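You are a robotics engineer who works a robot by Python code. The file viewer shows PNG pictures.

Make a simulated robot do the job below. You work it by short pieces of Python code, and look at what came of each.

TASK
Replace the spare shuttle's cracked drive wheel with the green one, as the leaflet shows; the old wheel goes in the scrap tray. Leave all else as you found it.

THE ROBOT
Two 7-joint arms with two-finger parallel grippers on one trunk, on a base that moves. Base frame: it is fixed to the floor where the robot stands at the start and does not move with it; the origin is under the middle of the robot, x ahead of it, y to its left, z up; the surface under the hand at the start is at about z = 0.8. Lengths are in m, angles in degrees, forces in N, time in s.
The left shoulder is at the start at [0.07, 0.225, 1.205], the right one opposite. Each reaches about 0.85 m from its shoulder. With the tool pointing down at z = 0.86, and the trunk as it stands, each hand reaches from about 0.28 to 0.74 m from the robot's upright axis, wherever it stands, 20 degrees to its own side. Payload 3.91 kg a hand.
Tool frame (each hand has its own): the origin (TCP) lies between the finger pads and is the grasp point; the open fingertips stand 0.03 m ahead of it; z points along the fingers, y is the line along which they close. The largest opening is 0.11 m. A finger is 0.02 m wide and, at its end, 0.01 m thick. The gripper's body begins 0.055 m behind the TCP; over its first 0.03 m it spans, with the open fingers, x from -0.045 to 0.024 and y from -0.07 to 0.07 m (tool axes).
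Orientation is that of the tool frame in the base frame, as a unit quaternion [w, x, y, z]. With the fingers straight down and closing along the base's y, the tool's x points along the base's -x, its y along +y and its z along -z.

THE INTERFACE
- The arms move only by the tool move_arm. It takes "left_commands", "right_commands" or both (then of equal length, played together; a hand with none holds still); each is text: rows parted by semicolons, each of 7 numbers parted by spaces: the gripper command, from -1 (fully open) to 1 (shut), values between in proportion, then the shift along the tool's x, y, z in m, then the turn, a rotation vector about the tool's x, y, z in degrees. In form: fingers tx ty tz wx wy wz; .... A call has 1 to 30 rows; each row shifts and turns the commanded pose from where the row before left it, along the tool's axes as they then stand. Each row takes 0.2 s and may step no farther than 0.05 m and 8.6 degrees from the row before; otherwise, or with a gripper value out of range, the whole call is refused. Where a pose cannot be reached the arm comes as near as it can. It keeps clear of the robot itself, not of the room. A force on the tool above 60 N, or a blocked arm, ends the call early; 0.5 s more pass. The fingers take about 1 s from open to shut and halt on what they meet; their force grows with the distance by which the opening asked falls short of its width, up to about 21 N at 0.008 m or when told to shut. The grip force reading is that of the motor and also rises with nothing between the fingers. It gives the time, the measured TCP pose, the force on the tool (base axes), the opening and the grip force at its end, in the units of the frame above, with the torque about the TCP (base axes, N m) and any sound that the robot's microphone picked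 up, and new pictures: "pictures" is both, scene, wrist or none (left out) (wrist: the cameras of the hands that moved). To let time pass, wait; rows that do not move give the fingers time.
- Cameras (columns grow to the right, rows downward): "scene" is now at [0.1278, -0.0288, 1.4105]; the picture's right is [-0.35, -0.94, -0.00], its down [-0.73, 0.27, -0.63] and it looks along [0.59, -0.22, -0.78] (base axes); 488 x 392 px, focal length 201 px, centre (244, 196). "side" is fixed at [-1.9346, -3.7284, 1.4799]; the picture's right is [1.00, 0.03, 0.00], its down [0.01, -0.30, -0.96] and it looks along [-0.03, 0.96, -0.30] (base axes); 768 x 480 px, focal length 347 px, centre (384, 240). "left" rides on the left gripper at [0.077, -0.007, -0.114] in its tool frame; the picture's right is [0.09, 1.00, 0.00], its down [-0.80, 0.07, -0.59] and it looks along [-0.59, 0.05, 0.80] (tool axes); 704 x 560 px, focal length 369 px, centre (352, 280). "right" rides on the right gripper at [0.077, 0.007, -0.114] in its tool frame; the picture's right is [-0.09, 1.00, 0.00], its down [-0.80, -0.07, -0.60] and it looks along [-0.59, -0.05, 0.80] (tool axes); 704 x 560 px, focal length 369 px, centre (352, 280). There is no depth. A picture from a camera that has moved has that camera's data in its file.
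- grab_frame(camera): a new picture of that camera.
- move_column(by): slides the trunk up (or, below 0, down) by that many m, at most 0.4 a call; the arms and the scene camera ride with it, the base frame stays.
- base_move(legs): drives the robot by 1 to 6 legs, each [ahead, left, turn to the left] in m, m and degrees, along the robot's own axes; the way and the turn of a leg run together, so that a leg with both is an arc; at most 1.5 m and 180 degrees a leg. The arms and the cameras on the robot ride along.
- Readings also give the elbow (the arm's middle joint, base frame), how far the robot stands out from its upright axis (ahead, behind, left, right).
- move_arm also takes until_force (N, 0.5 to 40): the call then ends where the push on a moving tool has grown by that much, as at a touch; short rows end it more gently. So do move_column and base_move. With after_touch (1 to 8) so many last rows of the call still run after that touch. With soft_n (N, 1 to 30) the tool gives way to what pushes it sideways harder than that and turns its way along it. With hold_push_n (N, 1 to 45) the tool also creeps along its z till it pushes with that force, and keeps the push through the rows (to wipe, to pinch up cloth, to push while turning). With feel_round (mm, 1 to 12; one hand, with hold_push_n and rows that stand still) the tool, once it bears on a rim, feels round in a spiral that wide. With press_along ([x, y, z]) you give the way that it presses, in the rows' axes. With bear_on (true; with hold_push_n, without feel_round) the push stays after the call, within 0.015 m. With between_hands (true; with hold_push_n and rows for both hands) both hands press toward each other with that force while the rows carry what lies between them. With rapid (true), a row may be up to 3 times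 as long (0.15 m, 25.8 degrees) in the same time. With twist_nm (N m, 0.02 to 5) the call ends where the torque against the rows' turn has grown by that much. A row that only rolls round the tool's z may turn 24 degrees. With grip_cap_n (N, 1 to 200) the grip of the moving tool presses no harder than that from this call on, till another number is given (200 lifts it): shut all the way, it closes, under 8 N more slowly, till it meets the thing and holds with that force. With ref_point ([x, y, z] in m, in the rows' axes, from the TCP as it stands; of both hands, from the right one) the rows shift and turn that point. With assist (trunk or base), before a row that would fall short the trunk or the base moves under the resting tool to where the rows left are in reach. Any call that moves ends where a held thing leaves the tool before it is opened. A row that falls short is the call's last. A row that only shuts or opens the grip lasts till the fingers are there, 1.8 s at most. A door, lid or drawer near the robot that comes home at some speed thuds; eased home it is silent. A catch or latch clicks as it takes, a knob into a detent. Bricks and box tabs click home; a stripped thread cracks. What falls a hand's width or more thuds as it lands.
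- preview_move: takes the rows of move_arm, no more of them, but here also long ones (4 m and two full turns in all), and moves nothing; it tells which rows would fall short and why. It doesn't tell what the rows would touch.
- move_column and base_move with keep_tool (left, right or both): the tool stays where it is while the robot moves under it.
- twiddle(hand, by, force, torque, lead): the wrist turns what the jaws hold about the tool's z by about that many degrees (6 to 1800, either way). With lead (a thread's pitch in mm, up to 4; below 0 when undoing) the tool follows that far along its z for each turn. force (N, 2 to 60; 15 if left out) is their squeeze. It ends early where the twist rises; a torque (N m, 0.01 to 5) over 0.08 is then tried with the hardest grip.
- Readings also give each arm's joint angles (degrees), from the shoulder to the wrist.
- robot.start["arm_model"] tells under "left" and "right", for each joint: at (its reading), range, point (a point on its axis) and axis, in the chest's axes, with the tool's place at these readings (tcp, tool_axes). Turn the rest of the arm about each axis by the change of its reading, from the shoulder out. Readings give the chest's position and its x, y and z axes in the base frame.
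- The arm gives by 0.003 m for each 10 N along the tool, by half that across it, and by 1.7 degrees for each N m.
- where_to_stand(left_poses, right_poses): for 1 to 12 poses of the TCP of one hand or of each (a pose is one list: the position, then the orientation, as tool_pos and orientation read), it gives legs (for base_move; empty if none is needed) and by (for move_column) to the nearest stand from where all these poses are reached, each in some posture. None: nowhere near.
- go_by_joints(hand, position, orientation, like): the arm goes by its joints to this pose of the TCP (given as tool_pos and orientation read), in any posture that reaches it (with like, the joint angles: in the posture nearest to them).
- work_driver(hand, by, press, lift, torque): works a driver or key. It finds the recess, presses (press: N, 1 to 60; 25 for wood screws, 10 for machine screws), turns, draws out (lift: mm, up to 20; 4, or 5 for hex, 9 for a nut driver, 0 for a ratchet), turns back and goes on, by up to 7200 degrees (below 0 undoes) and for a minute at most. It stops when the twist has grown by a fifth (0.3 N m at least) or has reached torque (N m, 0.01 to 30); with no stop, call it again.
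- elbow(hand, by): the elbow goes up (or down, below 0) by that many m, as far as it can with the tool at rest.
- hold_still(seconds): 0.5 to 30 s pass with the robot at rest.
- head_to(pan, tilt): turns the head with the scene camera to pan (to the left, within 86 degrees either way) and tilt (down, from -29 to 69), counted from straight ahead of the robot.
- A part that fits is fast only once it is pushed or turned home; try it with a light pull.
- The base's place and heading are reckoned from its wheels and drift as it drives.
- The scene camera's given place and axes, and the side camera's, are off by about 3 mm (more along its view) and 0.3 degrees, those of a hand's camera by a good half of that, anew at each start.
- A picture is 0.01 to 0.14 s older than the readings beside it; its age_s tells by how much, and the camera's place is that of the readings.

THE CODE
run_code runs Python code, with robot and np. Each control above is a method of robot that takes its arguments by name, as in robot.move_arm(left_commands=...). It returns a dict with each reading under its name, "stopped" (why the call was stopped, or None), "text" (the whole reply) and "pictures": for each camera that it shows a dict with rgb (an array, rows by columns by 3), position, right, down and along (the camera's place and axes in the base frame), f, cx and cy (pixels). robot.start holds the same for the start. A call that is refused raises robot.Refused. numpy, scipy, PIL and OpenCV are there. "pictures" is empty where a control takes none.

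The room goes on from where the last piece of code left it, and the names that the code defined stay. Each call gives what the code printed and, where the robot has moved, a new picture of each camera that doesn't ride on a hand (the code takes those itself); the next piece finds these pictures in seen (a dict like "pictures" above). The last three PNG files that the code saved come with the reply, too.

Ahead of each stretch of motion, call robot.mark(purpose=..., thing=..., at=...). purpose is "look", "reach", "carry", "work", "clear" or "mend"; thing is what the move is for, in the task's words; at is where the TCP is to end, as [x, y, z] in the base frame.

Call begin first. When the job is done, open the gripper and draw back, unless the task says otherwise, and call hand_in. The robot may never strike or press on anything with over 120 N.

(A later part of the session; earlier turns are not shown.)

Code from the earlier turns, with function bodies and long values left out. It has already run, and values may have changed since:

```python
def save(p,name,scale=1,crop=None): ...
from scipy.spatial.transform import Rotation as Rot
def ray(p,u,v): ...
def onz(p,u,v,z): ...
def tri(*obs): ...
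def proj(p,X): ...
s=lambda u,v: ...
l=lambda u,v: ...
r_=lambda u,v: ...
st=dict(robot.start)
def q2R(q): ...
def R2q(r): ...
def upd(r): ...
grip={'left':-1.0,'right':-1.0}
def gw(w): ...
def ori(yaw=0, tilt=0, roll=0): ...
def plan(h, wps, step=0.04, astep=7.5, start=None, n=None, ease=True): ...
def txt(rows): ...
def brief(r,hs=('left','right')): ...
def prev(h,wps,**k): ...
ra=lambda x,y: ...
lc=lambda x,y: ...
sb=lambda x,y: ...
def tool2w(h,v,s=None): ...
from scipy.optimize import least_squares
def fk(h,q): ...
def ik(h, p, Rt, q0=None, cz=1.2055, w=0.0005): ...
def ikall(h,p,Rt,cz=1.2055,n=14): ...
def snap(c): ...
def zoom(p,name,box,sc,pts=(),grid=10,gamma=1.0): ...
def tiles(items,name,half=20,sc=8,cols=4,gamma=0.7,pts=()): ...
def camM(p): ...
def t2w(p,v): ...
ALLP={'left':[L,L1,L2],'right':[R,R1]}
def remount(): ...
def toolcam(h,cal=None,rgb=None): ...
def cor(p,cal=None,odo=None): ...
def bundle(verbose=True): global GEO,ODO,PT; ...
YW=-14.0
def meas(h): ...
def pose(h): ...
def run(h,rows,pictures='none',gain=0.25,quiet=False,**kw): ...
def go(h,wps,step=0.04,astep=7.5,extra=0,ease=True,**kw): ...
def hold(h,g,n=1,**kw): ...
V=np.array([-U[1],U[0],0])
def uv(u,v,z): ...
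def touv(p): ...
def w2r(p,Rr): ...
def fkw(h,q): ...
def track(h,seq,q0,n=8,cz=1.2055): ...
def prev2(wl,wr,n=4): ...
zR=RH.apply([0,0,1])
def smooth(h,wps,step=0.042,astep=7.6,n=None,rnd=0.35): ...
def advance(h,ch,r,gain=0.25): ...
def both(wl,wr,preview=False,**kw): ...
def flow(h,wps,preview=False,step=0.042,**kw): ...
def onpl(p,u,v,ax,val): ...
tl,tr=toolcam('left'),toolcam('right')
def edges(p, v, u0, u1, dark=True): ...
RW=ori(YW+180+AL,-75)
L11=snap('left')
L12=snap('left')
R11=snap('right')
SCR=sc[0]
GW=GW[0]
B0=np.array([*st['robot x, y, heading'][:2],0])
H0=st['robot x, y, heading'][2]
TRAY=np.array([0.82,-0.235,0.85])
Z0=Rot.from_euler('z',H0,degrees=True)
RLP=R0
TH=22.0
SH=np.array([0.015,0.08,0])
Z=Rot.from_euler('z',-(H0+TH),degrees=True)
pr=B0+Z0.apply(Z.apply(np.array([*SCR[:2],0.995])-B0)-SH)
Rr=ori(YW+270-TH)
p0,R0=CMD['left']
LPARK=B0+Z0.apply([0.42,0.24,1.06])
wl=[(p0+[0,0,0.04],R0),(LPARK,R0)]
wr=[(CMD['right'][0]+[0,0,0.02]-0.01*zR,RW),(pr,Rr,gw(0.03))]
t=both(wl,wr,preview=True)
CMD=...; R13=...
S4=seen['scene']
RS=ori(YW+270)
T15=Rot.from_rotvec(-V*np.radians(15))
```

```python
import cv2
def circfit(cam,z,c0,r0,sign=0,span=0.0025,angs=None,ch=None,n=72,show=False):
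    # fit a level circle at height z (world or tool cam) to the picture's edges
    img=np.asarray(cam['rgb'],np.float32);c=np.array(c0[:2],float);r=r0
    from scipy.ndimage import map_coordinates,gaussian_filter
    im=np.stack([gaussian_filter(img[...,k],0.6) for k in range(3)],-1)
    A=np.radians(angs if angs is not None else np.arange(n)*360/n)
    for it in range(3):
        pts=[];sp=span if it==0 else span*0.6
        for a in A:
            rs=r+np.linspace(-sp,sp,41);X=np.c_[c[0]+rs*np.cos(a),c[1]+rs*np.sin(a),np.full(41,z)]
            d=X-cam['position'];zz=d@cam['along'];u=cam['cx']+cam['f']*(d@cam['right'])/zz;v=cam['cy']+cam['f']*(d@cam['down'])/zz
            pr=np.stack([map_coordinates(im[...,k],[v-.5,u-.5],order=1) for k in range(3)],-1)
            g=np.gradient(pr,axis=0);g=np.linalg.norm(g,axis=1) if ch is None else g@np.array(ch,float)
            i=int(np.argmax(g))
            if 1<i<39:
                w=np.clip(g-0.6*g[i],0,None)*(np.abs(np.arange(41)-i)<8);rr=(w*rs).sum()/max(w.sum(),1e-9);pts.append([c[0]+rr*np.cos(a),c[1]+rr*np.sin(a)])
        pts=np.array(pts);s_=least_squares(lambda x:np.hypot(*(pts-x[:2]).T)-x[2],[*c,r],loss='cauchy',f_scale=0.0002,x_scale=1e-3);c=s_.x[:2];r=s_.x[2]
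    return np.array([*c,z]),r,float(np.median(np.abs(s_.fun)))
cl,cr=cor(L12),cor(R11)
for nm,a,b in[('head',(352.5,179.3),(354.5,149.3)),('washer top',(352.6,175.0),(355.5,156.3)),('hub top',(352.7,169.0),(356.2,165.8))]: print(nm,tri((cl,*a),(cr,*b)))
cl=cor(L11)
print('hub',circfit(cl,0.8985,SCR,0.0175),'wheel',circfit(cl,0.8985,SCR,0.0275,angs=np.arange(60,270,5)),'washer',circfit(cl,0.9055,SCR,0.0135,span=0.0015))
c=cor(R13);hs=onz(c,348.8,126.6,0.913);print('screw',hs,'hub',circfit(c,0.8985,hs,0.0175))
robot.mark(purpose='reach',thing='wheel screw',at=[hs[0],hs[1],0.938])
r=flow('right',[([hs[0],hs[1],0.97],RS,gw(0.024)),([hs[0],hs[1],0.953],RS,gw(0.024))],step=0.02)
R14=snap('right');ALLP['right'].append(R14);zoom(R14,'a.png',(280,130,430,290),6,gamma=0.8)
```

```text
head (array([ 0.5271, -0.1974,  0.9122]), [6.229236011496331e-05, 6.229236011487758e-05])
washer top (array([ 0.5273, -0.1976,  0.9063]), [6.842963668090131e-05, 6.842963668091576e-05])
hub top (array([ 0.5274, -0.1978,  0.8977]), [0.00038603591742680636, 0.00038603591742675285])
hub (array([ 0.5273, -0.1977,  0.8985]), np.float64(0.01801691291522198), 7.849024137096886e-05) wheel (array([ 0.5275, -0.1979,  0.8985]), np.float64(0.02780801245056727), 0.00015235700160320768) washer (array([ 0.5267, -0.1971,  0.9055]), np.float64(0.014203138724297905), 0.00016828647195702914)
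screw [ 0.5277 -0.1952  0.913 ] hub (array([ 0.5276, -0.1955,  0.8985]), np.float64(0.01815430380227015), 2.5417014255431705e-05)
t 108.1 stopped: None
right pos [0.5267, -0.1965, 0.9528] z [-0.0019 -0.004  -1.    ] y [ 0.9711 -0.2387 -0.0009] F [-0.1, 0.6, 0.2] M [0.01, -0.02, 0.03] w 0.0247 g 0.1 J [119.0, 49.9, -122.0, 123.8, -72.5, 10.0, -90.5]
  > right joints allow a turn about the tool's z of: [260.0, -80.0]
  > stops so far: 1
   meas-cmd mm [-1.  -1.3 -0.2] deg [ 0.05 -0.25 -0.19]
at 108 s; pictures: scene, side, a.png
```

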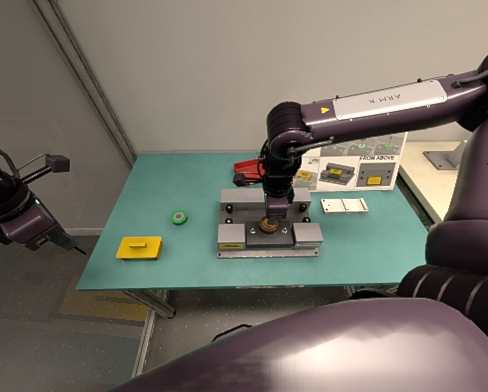

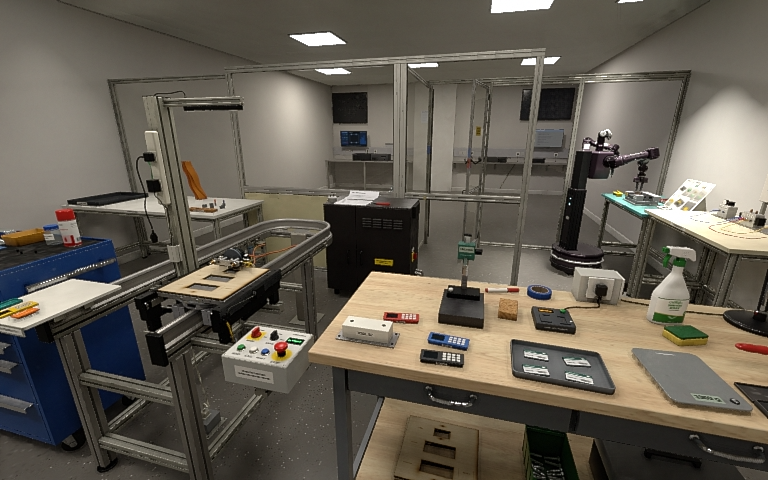

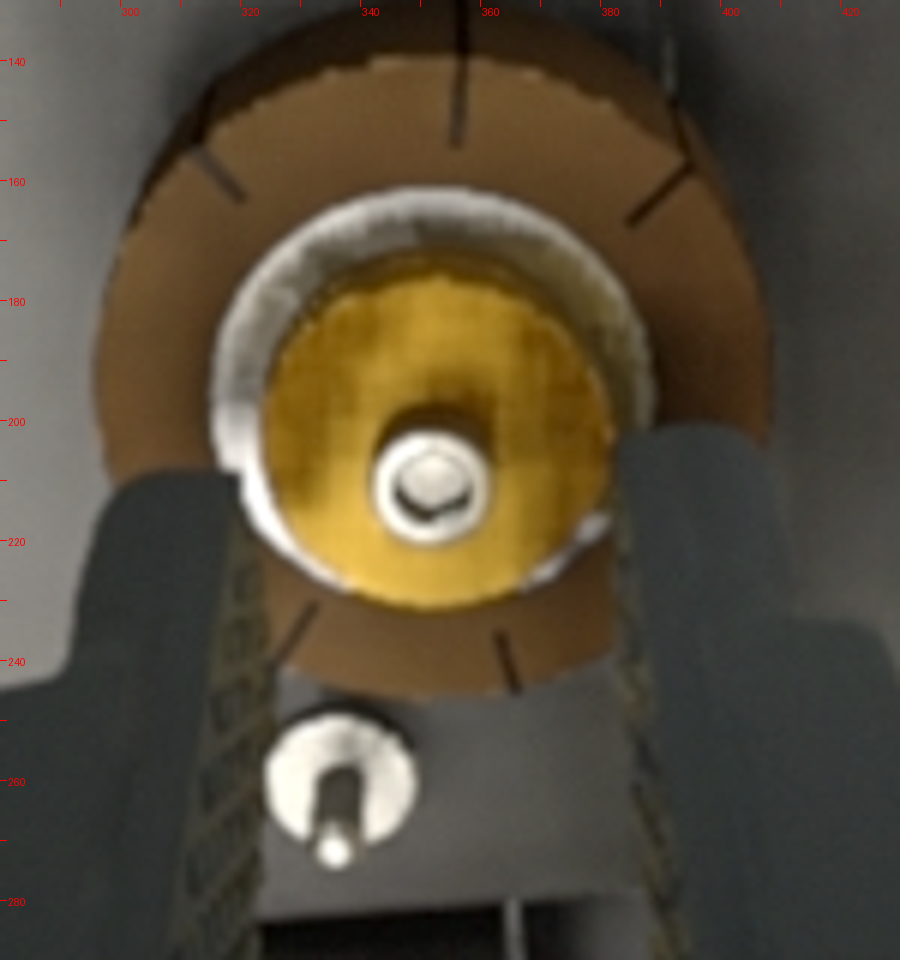

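```python
t14=toolcam('right',rgb=R14['rgb'])
for z in(0.053,0.055,0.057): print(z,circfit(t14,z,[0,0],0.018,span=0.003,angs=np.arange(-100,100,5)),circfit(t14,z-0.015,onz(t14,351.9,211,z-0.015),0.0049,span=0.001))
hd=circfit(t14,0.040,onz(t14,351.9,211,0.04),0.0049,span=0.001)[0]
r=run('right',[[gw(0.02),hd[0],hd[1],0.007,0,0,0],[gw(0.018),0,0,0.005,0,0,0],[gw(0.018),0,0,0.003,0,0,0]],until_force=4)
R15=snap('right');ALLP['right'].append(R15);zoom(R15,'a.png',(280,140,430,290),6,gamma=0.8)
```

```text
0.053 (array([ 0.0025, -0.0003,  0.053 ]), np.float64(0.017842843237795055), 3.3665026547873705e-05) (array([ 0.0027, -0.0004,  0.038 ]), np.float64(0.004320827871795117), 9.459634692980841e-05)
0.055 (array([ 0.0016, -0.0004,  0.055 ]), np.float64(0.01805685906654366), 3.258549724699175e-05) (array([ 0.0018, -0.0004,  0.04  ]), np.float64(0.0043767693354815045), 9.869867887202493e-05)
0.057 (array([ 0.0007, -0.0005,  0.057 ]), np.float64(0.018272826105122156), 2.913966333551593e-05) (array([ 0.0008, -0.0005,  0.042 ]), np.float64(0.004434895253157377), 0.00010031822437515285)
t 109.7 stopped: None
right pos [0.5279, -0.1954, 0.9387] z [-0.0037  0.0047 -1.    ] y [ 0.9711 -0.2387 -0.0047] F [-0.3, 0.2, -0.4] M [-0.01, 0.0, -0.03] w 0.0227 g 0.1 J [116.9, 49.8, -122.7, 123.2, -70.8, 8.0, -90.9]
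  > right joints allow a turn about the tool's z of: [260.0, -80.0]
  > stops so far: 1
   meas-cmd mm [ 0.5 -1.7  0.8] deg [ 0.26  0.27 -0.14]
at 110 s; pictures: scene, side, a.png
```

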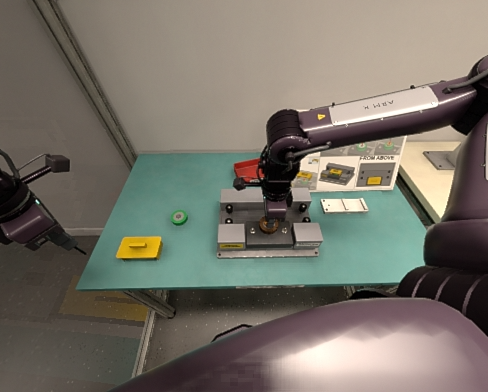

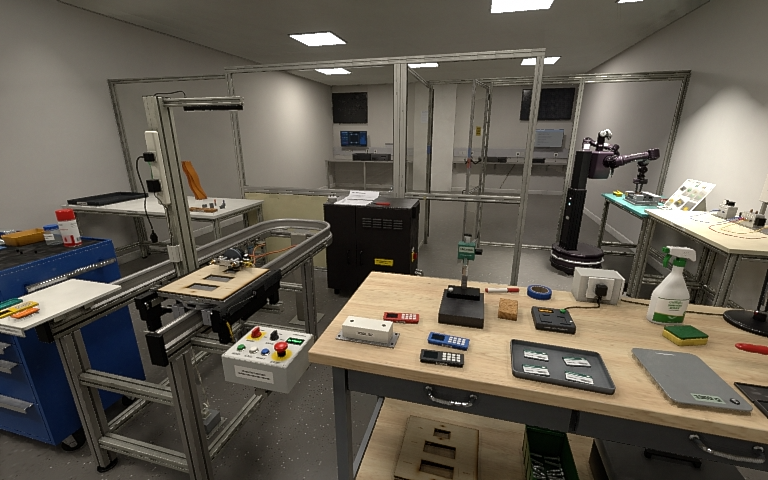

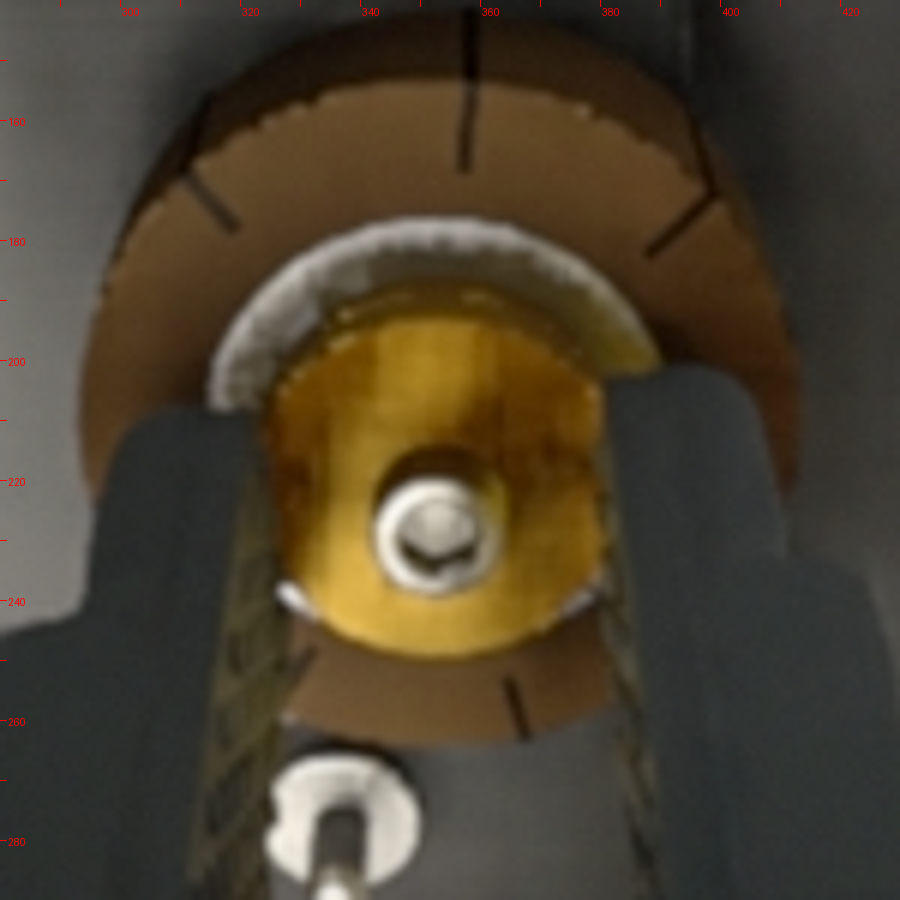

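```python
t15=toolcam('right',rgb=R15['rgb']);print(onz(t15,352.6,228.6,0.025),circfit(t15,0.040,[0,0],0.018,span=0.003,angs=np.arange(-70,70,4)))
SCRGRIP=CMD['right']
robot.mark(purpose='work',thing='wheel screw',at=(SCRGRIP[0]+[0,0,0.008]).tolist())
r=upd(robot.twiddle(hand='right',by=-1800,lead=-0.9));brief(r,('right',));CMD['right']=meas('right')
R16=snap('right');zoom(R16,'a.png',(270,120,440,290),6,gamma=0.8)
```

```text
[ 0.001  -0.0002  0.025 ] (array([ 0.0001, -0.0001,  0.04  ]), np.float64(0.018069330658796946), 3.448439219354976e-05)
t 176.4 stopped: None
right pos [0.5283, -0.1944, 0.9428] z [-0.013  -0.0056 -0.9999] y [ 0.6815  0.7317 -0.013 ] F [0.8, -0.2, -1.1] M [-0.03, -0.02, 0.01] w 0.0159 g 0.0 J [102.2, 53.1, -103.5, 121.4, -83.5, 4.7, -154.0]
  > stops so far: 1
  > fingers rolled: -960.0
  > strokes: 6
at 176 s; pictures: scene, side, a.png
```

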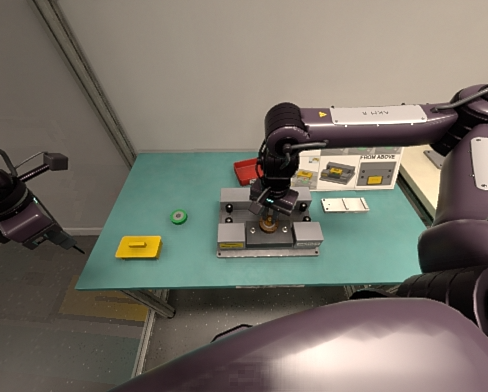

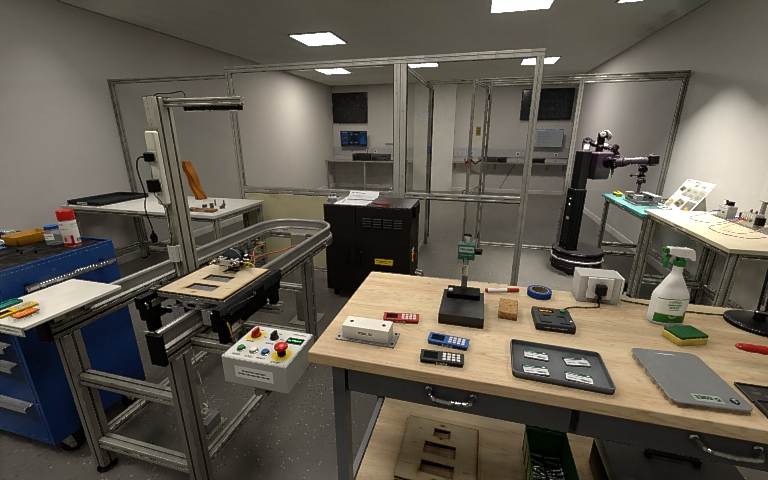

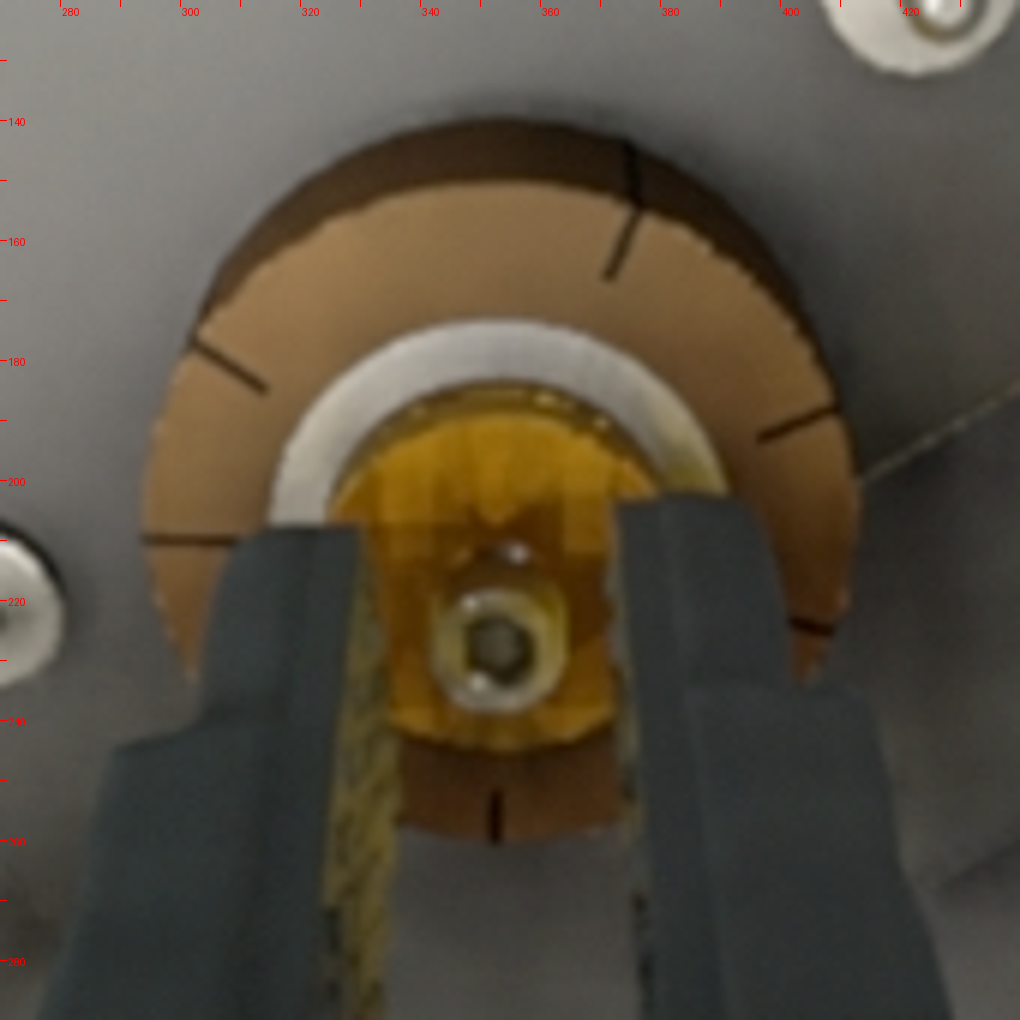

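```python
def headinfo(p):
    t=toolcam('right',rgb=p['rgb']);return t
t16=headinfo(R16);print(circfit(t16,0.043,[0,0],0.018,span=0.003,angs=np.arange(-70,70,4)))
r=upd(robot.twiddle(hand='right',by=-1800,lead=-0.9));brief(r,('right',));CMD['right']=meas('right')
R17=snap('right');zoom(R17,'a.png',(270,120,440,290),6,gamma=0.8)
```

```text
(array([0.0006, 0.    , 0.043 ]), np.float64(0.017794127107270914), 2.8429074914296942e-05)
t 192.0 stopped: it has come off its thread and is still held
right pos [0.5285, -0.1935, 0.9476] z [-0.0093 -0.0071 -0.9999] y [ 0.6828  0.7305 -0.0115] F [-0.6, -0.4, 0.1] M [-0.02, -0.03, 0.01] w 0.0083 g 12.7 J [108.7, 52.0, -110.2, 122.3, -80.0, 7.0, -152.8]
  > stops so far: 1
  > fingers rolled: -180.0
  > strokes: 2
  > stopped: it has come off its thread and is still held
at 192 s; pictures: scene, side, a.png
```

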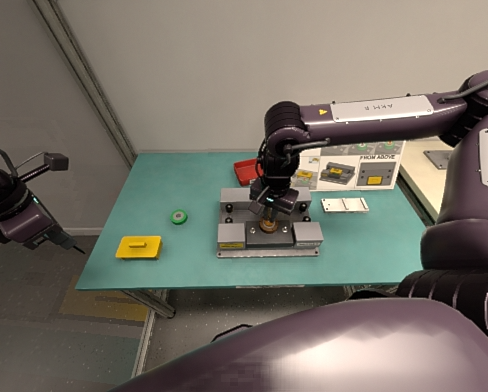

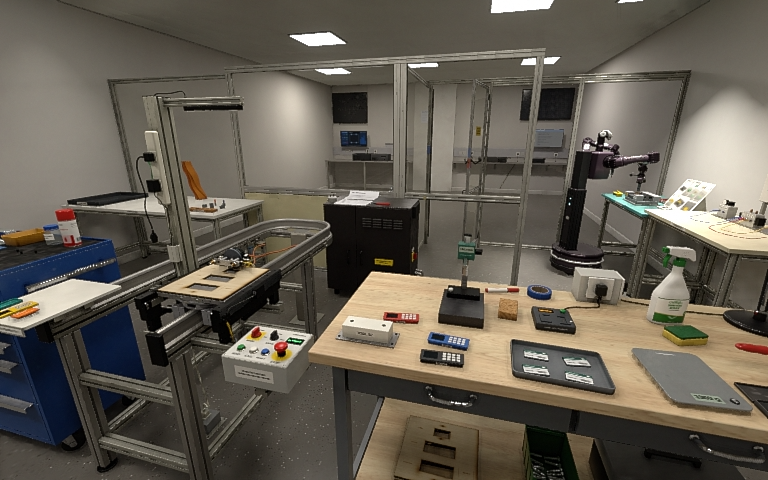

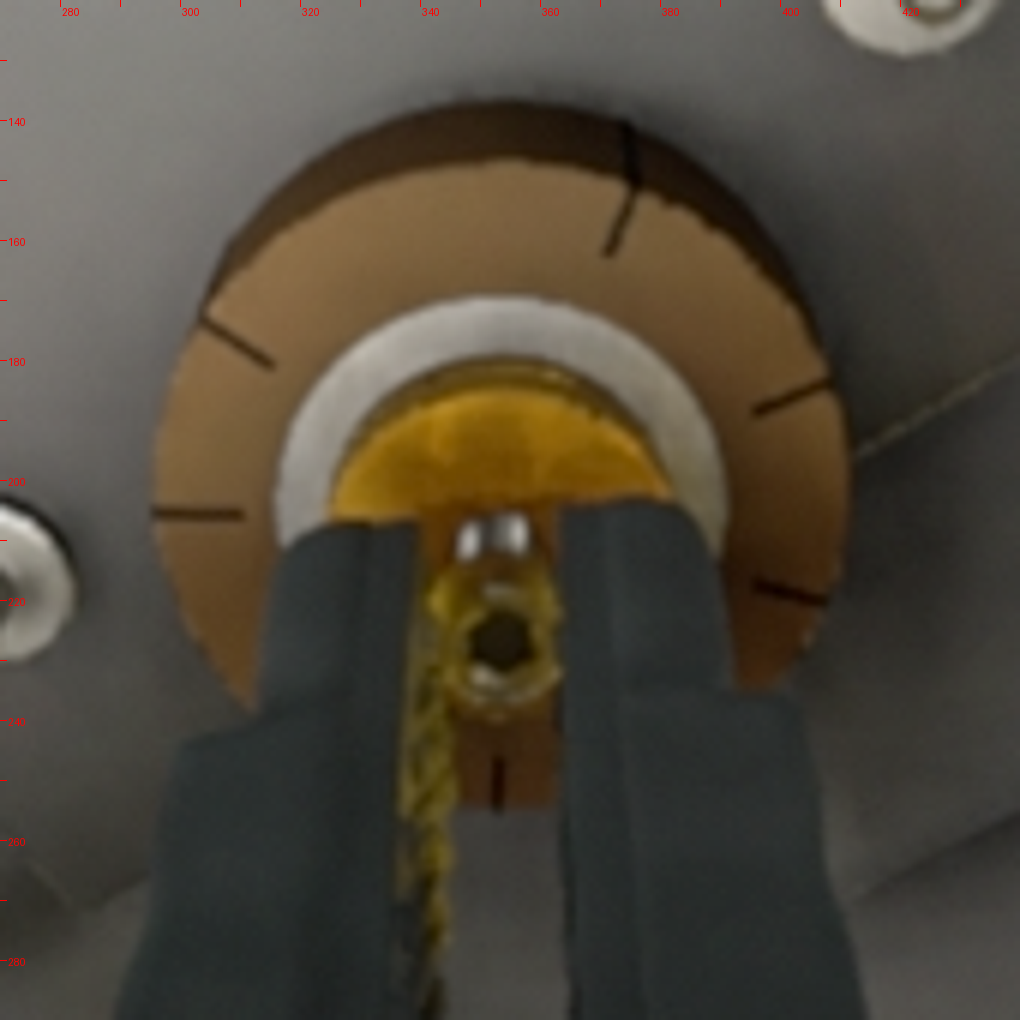

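```python
SCROUT=CMD['right'];grip['right']=1.0
HOLE=PT['hole']+[0.0,0.002,0]
robot.mark(purpose='carry',thing='wheel screw',at=[HOLE[0],HOLE[1],0.848])
p0,R0=CMD['right']
r=go('right',[(p0+[0,0,0.014],R0,1)],step=0.005,ease=False,until_force=6)
R18=snap('right')
if not r['stopped']:
    p0,R0=CMD['right'];yaw0=np.degrees(np.arctan2(-R0.apply([0,1,0])[0],R0.apply([0,1,0])[1]));print(yaw0)
    RHOLE=Rot.from_euler('z',(YW+250-360)-yaw0,degrees=True)*R0
    w=[(p0+[0,0,0.012],R0),(HOLE*[1,1,0]+0.03*V+[0,0,0.96],RHOLE),(HOLE*[1,1,0]+[0,0,0.91],RHOLE),(HOLE*[1,1,0]+[0,0,0.874],RHOLE)]
    t=flow('right',w,preview=True)
    if 'every' in t: r=flow('right',w)
R19=snap('right');ALLP['right'].append(R19)
zoom(R18,'a.png',(290,140,410,260),7,gamma=0.8);zoom(cor(R19),'b.png',(290,140,410,260),8,gamma=0.8,pts=[PT['hole']])
```

```text
t 193.1 stopped: None
right pos [0.5268, -0.1956, 0.9624] z [-0.01   -0.009  -0.9999] y [ 0.6828  0.7305 -0.0134] F [-0.4, 0.1, 0.4] M [-0.02, -0.01, 0.0] w 0.0079 g 21.0 J [115.2, 51.2, -115.1, 123.2, -77.9, 10.4, -152.0]
  > right joints allow a turn about the tool's z of: [320.0, -20.0]
  > stops so far: 1
   meas-cmd mm [-1.7 -2.1  0.8] deg [ 0.11 -0.04  0.  ]
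-43.070137345280216
16 every row is in reach
t 197.3 stopped: None
right pos [0.5888, -0.4604, 0.8734] z [-0.01    0.006  -0.9999] y [ 0.831  -0.5562 -0.0116] F [0.1, -0.6, 0.8] M [0.01, -0.06, 0.02] w 0.0079 g 20.8 J [111.6, 75.1, -128.8, 91.4, -72.2, 5.4, -125.8]
  > right joints allow a turn about the tool's z of: [300.0, -50.0]
  > stops so far: 1
   meas-cmd mm [ 0.5 -1.6 -0.6] deg [-0.02 -0.13 -0.21]
at 197 s; pictures: scene, side, a.png, b.png
```

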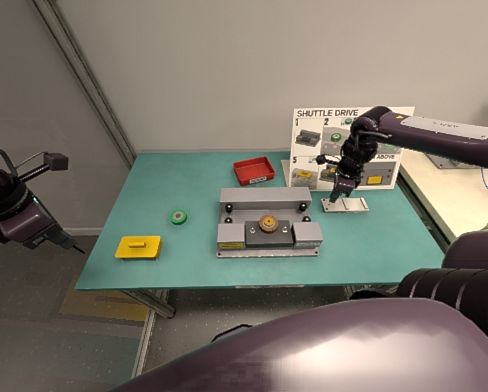

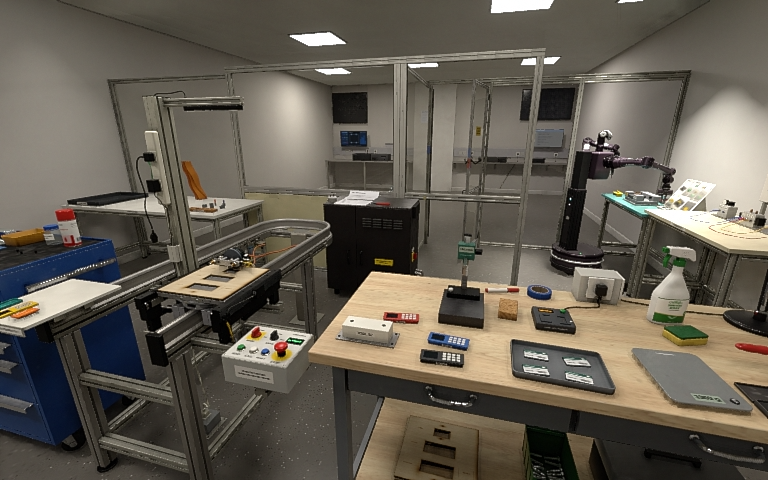

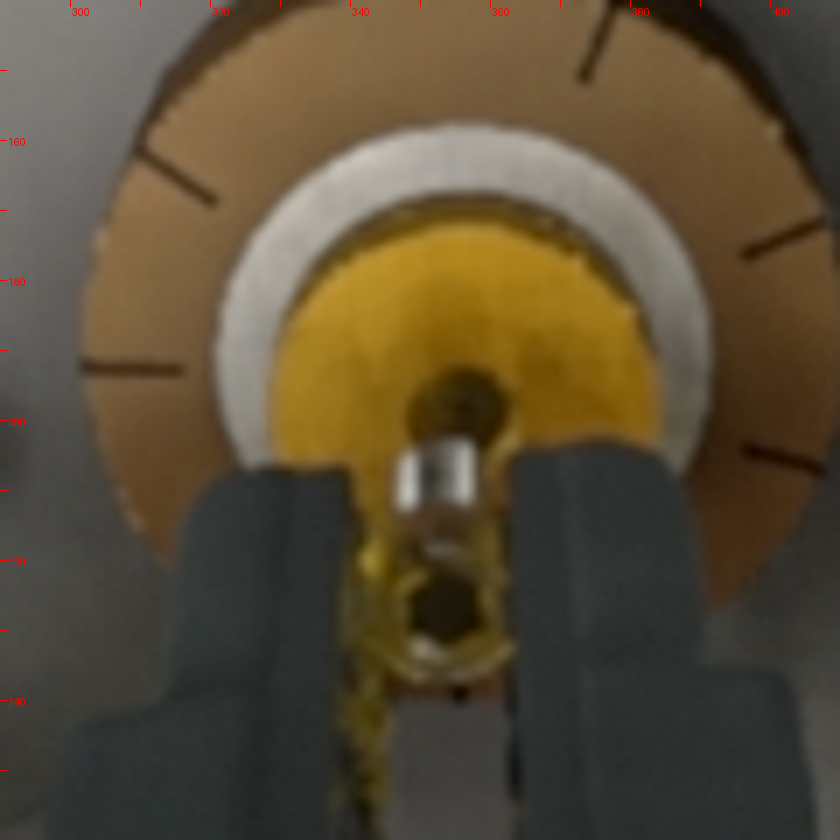

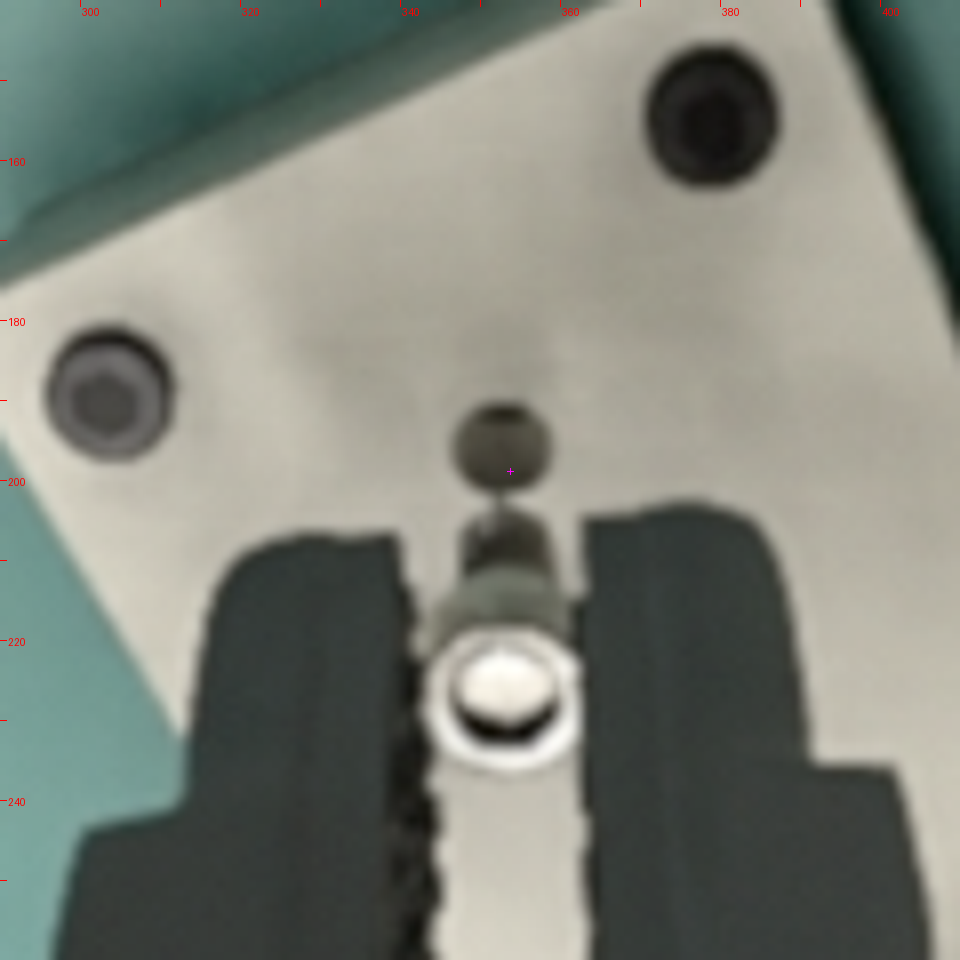

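```python
zh=CMD['right'][0][2]-0.815
hl=onz(tr,352.8,195.8,zh);print(zh,'hole',hl,'head',onz(tr,353.2,227.2,0.025),'tip',[onz(tr,353,208.3,z) for z in(0.040,0.042,0.044)])
print('rest screws apart',np.linalg.norm(onz(tr,303.4,190,zh-0.001)-onz(tr,379,155.3,zh-0.001)),np.linalg.norm(PT['restA']-PT['restB']))
tp_=onz(tr,353,208.3,0.042);p0,R0=CMD['right']
d=R0.apply(hl-tp_);print(d)
r=go('right',[(p0+d+[0,0,0.003],R0)],step=0.007,ease=False)
R20=snap('right')
p0,R0=CMD['right']
r=go('right',[(p0-[0,0,0.013],R0)],step=0.002,ease=False,until_force=2.5)
R21=snap('right')
tiles([(R20,353,215),(R21,353,215)],'a.png',half=35,sc=10)
```

```text
0.05885000000000007 hole [ 0.0011 -0.0001  0.0589] head [0.0016 0.0002 0.025 ] tip [array([0.0032, 0.0002, 0.04  ]), array([0.0023, 0.0001, 0.042 ]), array([0.0013, 0.    , 0.044 ])]
rest screws apart 0.040188764480261714 0.04002443700381081
[-0.001  -0.0008 -0.0168]
t 198.1 stopped: None
right pos [0.5888, -0.4602, 0.8618] z [-0.01    0.006  -0.9999] y [ 0.831  -0.5562 -0.0116] F [-0.4, 0.5, -1.2] M [0.04, -0.02, 0.0] w 0.0079 g 21.5 J [109.6, 74.6, -129.2, 90.6, -69.8, 5.3, -125.8]
  > right joints allow a turn about the tool's z of: [300.0, -50.0]
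  > stops so far: 1
   meas-cmd mm [ 1.4 -0.2  1.8] deg [-0.01 -0.1  -0.15]
t 200.0 stopped: stopped in row 7 (right hand): the force on the tool changed by as much as was asked; the commanded pose now lies on the row's line, as far along as the tool got
right pos [0.5897, -0.4603, 0.8508] z [-0.01    0.006  -0.9999] y [ 0.831  -0.5562 -0.0116] F [0.3, 0.7, 1.6] M [0.0, 0.01, 0.02] w 0.0079 g 21.0 J [105.6, 74.4, -126.3, 89.7, -69.0, 4.7, -126.2]
  > right joints allow a turn about the tool's z of: [300.0, -50.0]
  > stops so far: 1
  > stopped in row 7 (right hand): the force on the tool changed by as much as was asked; the commanded pose now lies on the row's line, as far along as the tool got
   meas-cmd mm [ 1.9 -0.3  3.3] deg [-0.01 -0.08 -0.12]
at 200 s; pictures: scene, side, a.png
```

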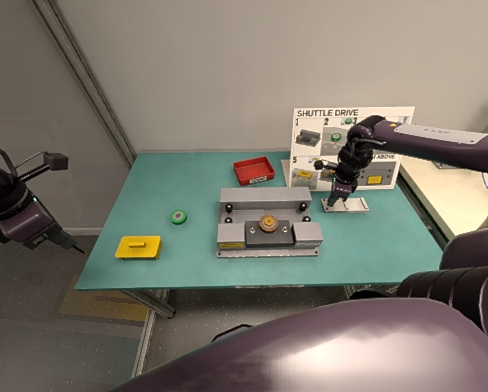

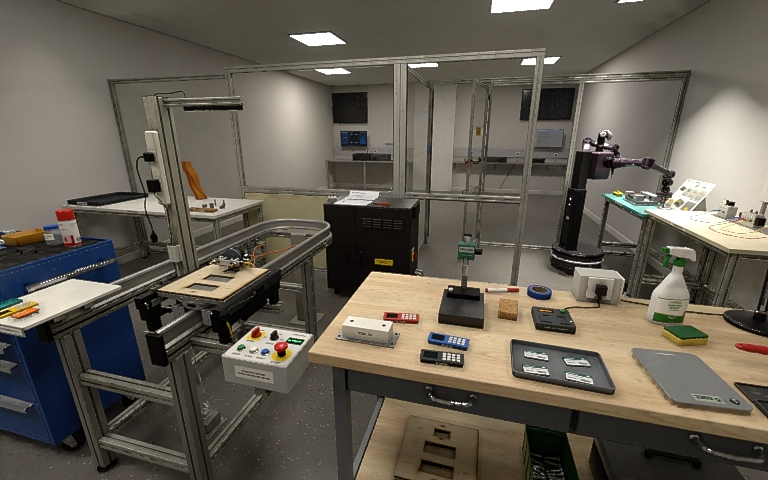

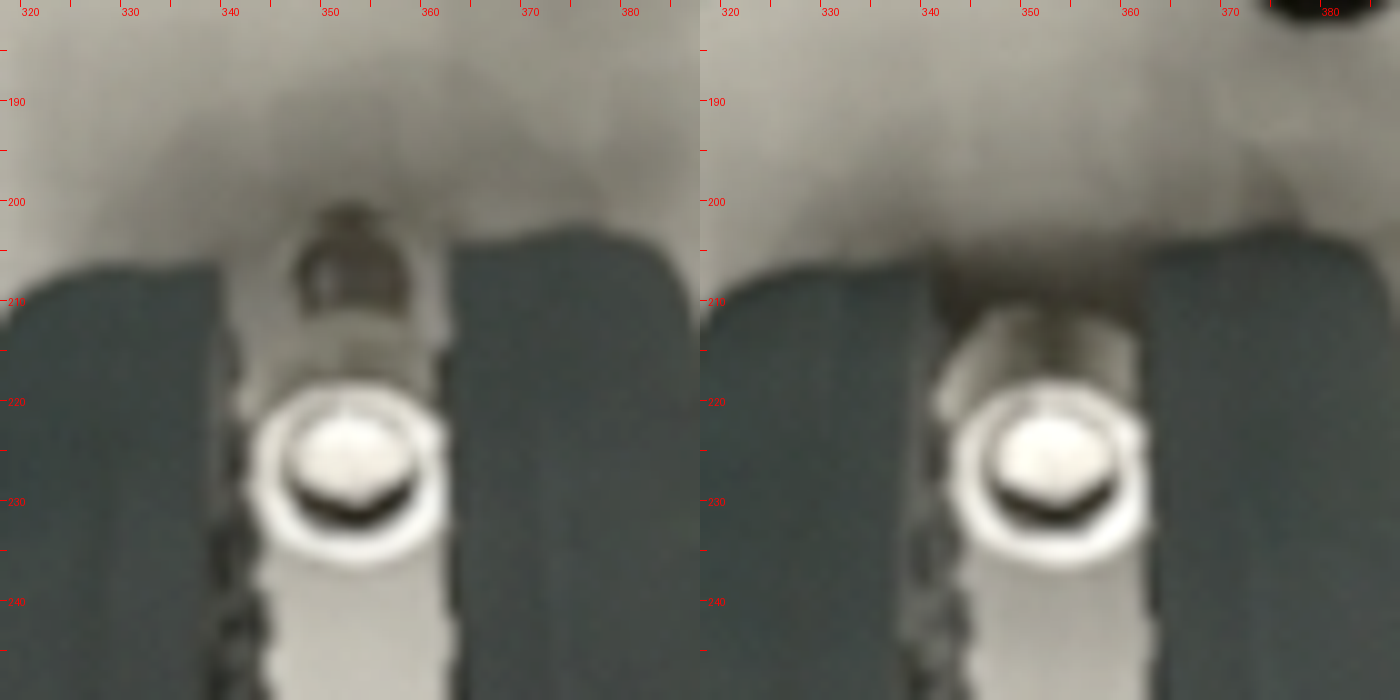

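```python
for p in(R19,R20,R21):
    t=toolcam('right',rgb=p['rgb']);z=p['tp'][2]-0.816
    pts=[]
    for k in('restA','restB'):
        c0=q2R(p['tq']).inv().apply(PT[k]+[0,0.002,0]-p['tp']);pts.append(circfit(t,z,c0,0.004,span=0.002,ch=(1,1,1))[0])
    dist=np.linalg.norm(pts[0]-pts[1]);print(z,pts,dist,'z from scale',(z+0.114)*0.040/dist-0.114)
SCRPARK=CMD['right']
robot.mark(purpose='clear',thing='wheel screw',at=(SCRPARK[0]+[0,0,0.03]).tolist())
r=run('right',[[gw(0.016),0,0,0,0,0,0],[gw(0.02),0,0,-0.006,0,0,0],[gw(0.026),0,0,-0.02,0,0,0]])
R22=snap('right');zoom(R22,'a.png',(290,140,410,260),8,gamma=0.8)
```

```text
0.05740000000000001 [array([ 0.0071, -0.0237,  0.0574]), array([0.0207, 0.0138, 0.0574])] 0.03985397398153545 z from scale 0.05802801414926449
0.04580000000000006 [array([ 0.0069, -0.0238,  0.0458]), array([0.0207, 0.0141, 0.0458])] 0.04030760505318284 z from scale 0.04458049595271761
0.03480000000000005 [array([ 0.0068, -0.0245,  0.0348]), array([0.0206, 0.0132, 0.0348])] 0.04010288519298802 z from scale 0.03441824899522959
t 201.7 stopped: None
right pos [0.5904, -0.4602, 0.8766] z [-0.0119  0.0095 -0.9999] y [ 0.8319 -0.5547 -0.0152] F [0.0, -1.0, 1.0] M [0.01, 0.02, -0.02] w 0.0258 g 0.1 J [108.6, 75.6, -124.5, 90.7, -73.8, 4.9, -126.6]
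  > right joints allow a turn about the tool's z of: [300.0, -50.0]
  > stops so far: 1
   meas-cmd mm [ 0.4  0.3 -0.2] deg [ 0.2   0.11 -0.1 ]
at 202 s; pictures: scene, side, a.png
```

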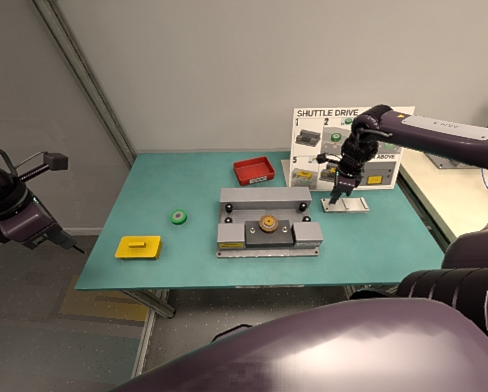

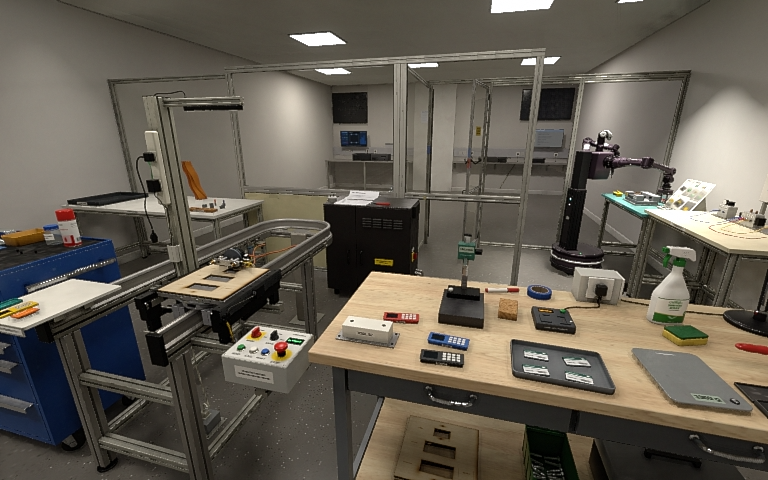

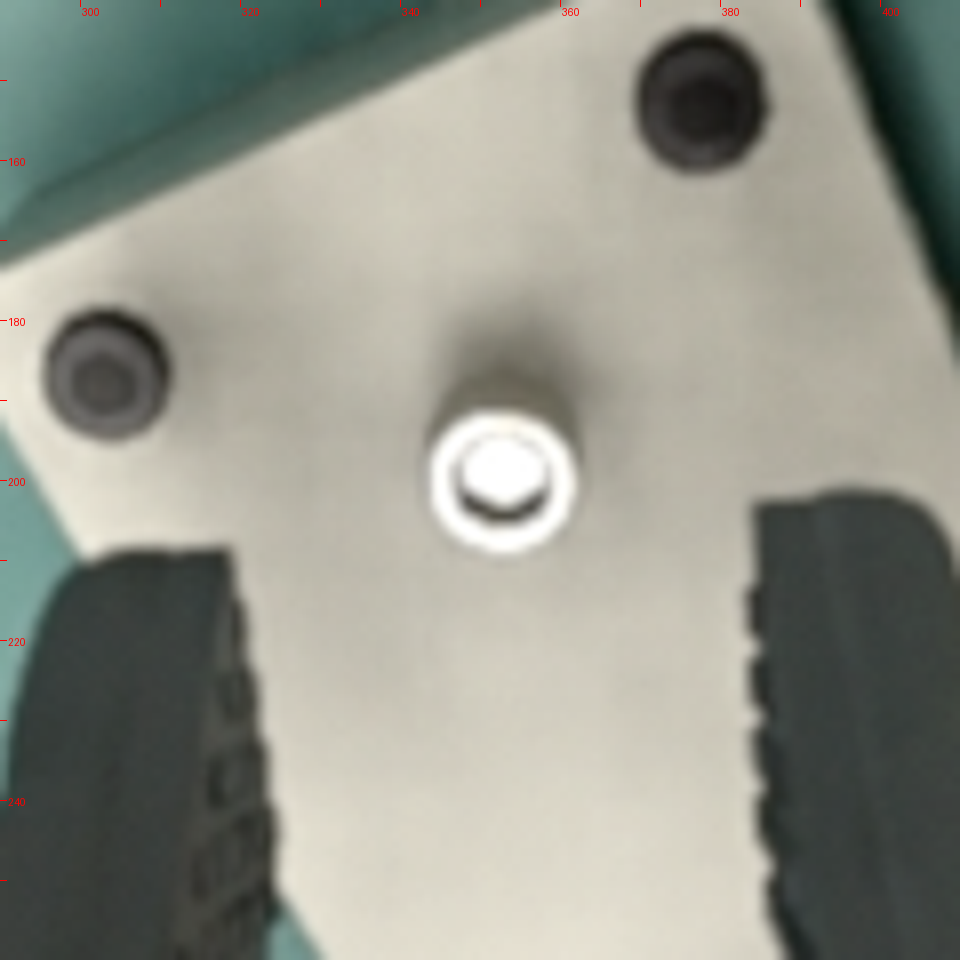

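```python
AX=np.array([0.5274,-0.1950,0])
robot.mark(purpose='reach',thing='washer',at=[AX[0],AX[1],0.930])
p0,R0=CMD['right']
w=[(p0*[1,1,0]+0.02*V+[0,0,0.955],R0,gw(0.035)),(AX+[0,0,0.975],RS,gw(0.044)),(AX+[0,0,0.953],RS,gw(0.044))]
r=flow('right',w)
R23=snap('right');ALLP['right'].append(R23);t=toolcam('right',rgb=R23['rgb'])
z=CMD['right'][0][2]
print('hub',circfit(t,z-0.898,[0,0],0.018,span=0.003,angs=np.arange(-100,100,5)))
print('washer',circfit(t,z-0.906,[0,0],0.0135,span=0.002),'hole',circfit(t,z-0.906,[0,0],0.0032,span=0.002))
zoom(R23,'a.png',(270,120,440,290),6,gamma=0.8)
```

```text
t 205.0 stopped: None
right pos [0.5256, -0.1969, 0.9542] z [-0.0003 -0.0028 -1.    ] y [ 0.97   -0.2429  0.0003] F [0.8, 0.2, -0.1] M [0.0, -0.02, -0.03] w 0.0435 g 0.1 J [120.7, 49.8, -122.7, 124.5, -72.3, 10.9, -89.8]
  > right joints allow a turn about the tool's z of: [260.0, -80.0]
  > stops so far: 1
   meas-cmd mm [-1.8 -1.9  1.2] deg [-0.02 -0.16  0.06]
hub (array([0.0012, 0.0016, 0.0553]), np.float64(0.01805038085495147), 4.4621297496877724e-05)
washer (array([0.0012, 0.0018, 0.0473]), np.float64(0.013896924220449037), 0.00015313237475619423) hole (array([0.0011, 0.0016, 0.0473]), np.float64(0.0038536289096526904), 6.505578251904333e-05)
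at 205 s; pictures: scene, side, a.png
```

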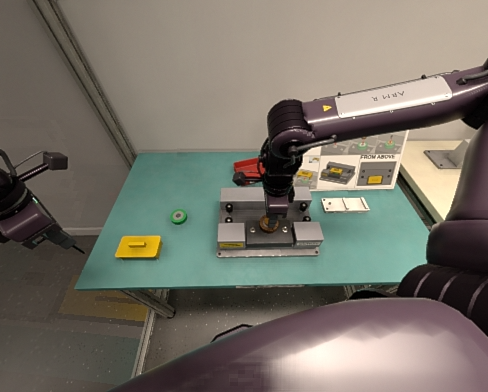

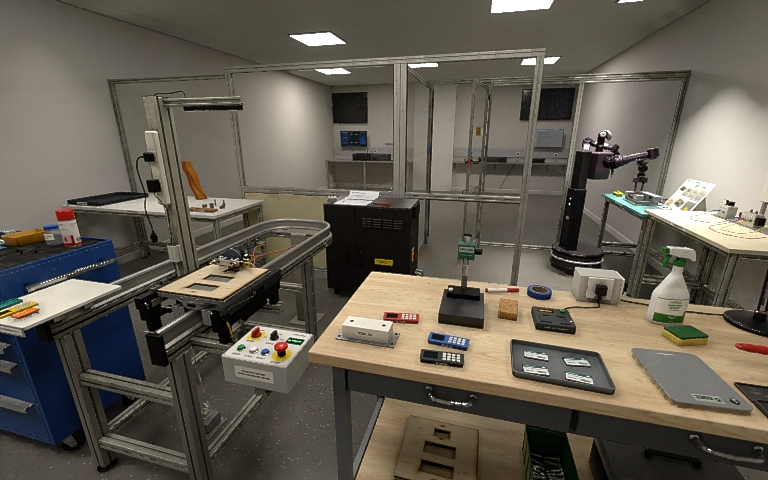

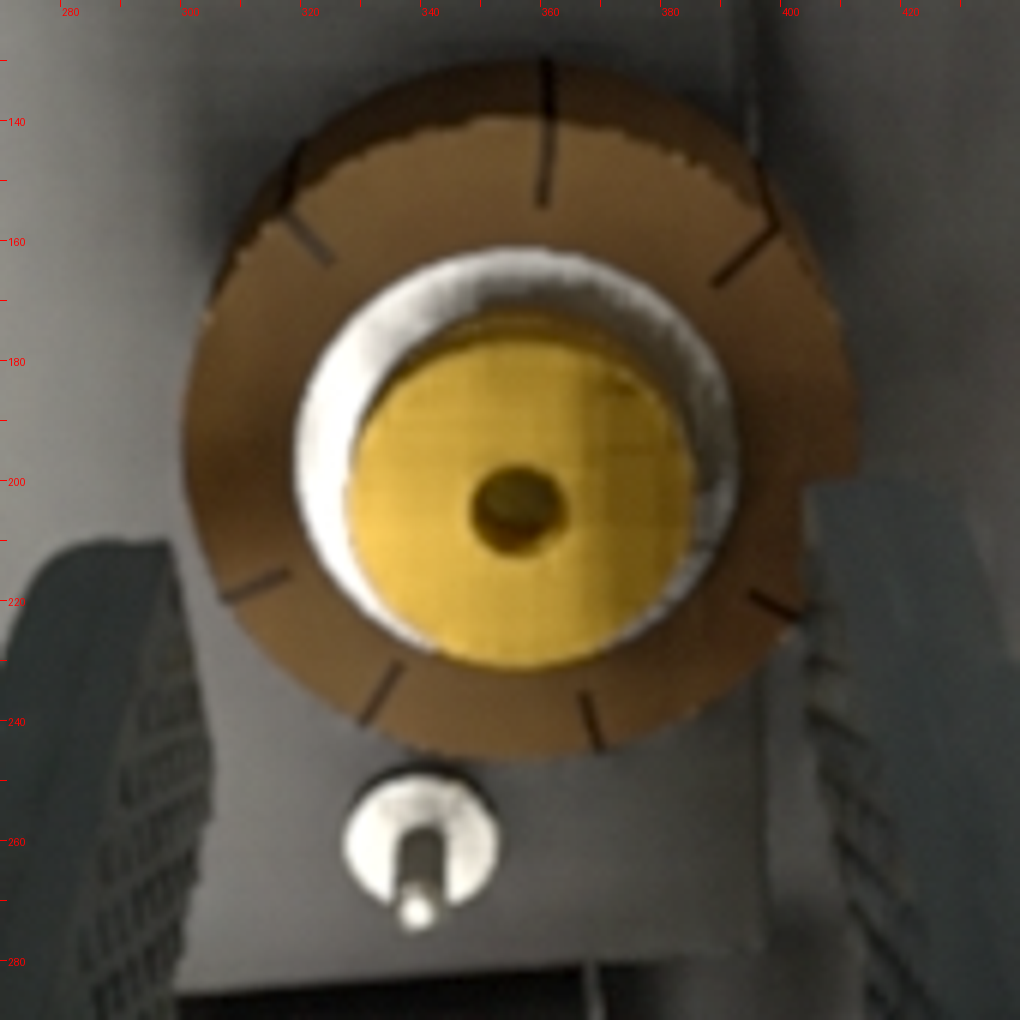

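```python
r=run('right',[[gw(0.042),0.0012,0.0017,0.010,0,0,0],[gw(0.038),0,0,0.009,0,0,0],[gw(0.038),0,0,0.0045,0,0,0]],until_force=4)
R24=snap('right')
r=hold('right',1,1)
WGRASP=CMD['right'];R25=snap('right')
WPARK=uv(0.54,0.15,0.833)
robot.mark(purpose='carry',thing='washer',at=WPARK.tolist())
p0,R0=CMD['right']
if 0.02<st['right_gripper_width']<0.032: r=go('right',[(p0+[0,0,0.012],R0)],step=0.005,ease=False,until_force=12)
R26=snap('right')
tiles([(R24,353,215),(R25,353,215),(R26,353,215)],'a.png',half=65,sc=4)
```

```text
t 206.4 stopped: None
right pos [0.5277, -0.1934, 0.9287] z [-0.0032 -0.0025 -1.    ] y [ 0.9704 -0.2414 -0.0025] F [0.8, 0.1, 0.2] M [-0.01, -0.01, -0.01] w 0.0373 g 0.1 J [117.0, 48.7, -123.9, 123.1, -69.9, 7.6, -90.2]
  > right joints allow a turn about the tool's z of: [260.0, -80.0]
  > stops so far: 1
   meas-cmd mm [-1.2  1.3 -1.1] deg [ 0.15 -0.14 -0.05]
t 207.1 stopped: None
right pos [0.528, -0.1953, 0.9282] z [-0.0032 -0.0025 -1.    ] y [ 0.9704 -0.2414 -0.0025] F [0.2, 0.4, 0.2] M [0.01, 0.02, 0.03] w 0.0271 g 21.0 J [117.1, 48.8, -123.9, 123.1, -69.9, 7.7, -90.3]
  > right joints allow a turn about the tool's z of: [260.0, -80.0]
  > stops so far: 1
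   meas-cmd mm [-0.6 -0.9 -1.3] deg [ 0.11 -0.11 -0.03]
t 208.1 stopped: None
right pos [0.5264, -0.1933, 0.9417] z [-0.0016 -0.0012 -1.    ] y [ 0.9704 -0.2414 -0.0012] F [0.3, -0.5, -1.0] M [0.03, -0.02, 0.01] w 0.0271 g 20.6 J [118.5, 49.2, -122.9, 123.6, -71.3, 9.4, -90.1]
  > right joints allow a turn about the tool's z of: [260.0, -80.0]
  > stops so far: 1
   meas-cmd mm [-2.   1.3  0.5] deg [ 0.01  0.01 -0.03]
at 208 s; pictures: scene, side, a.png
```

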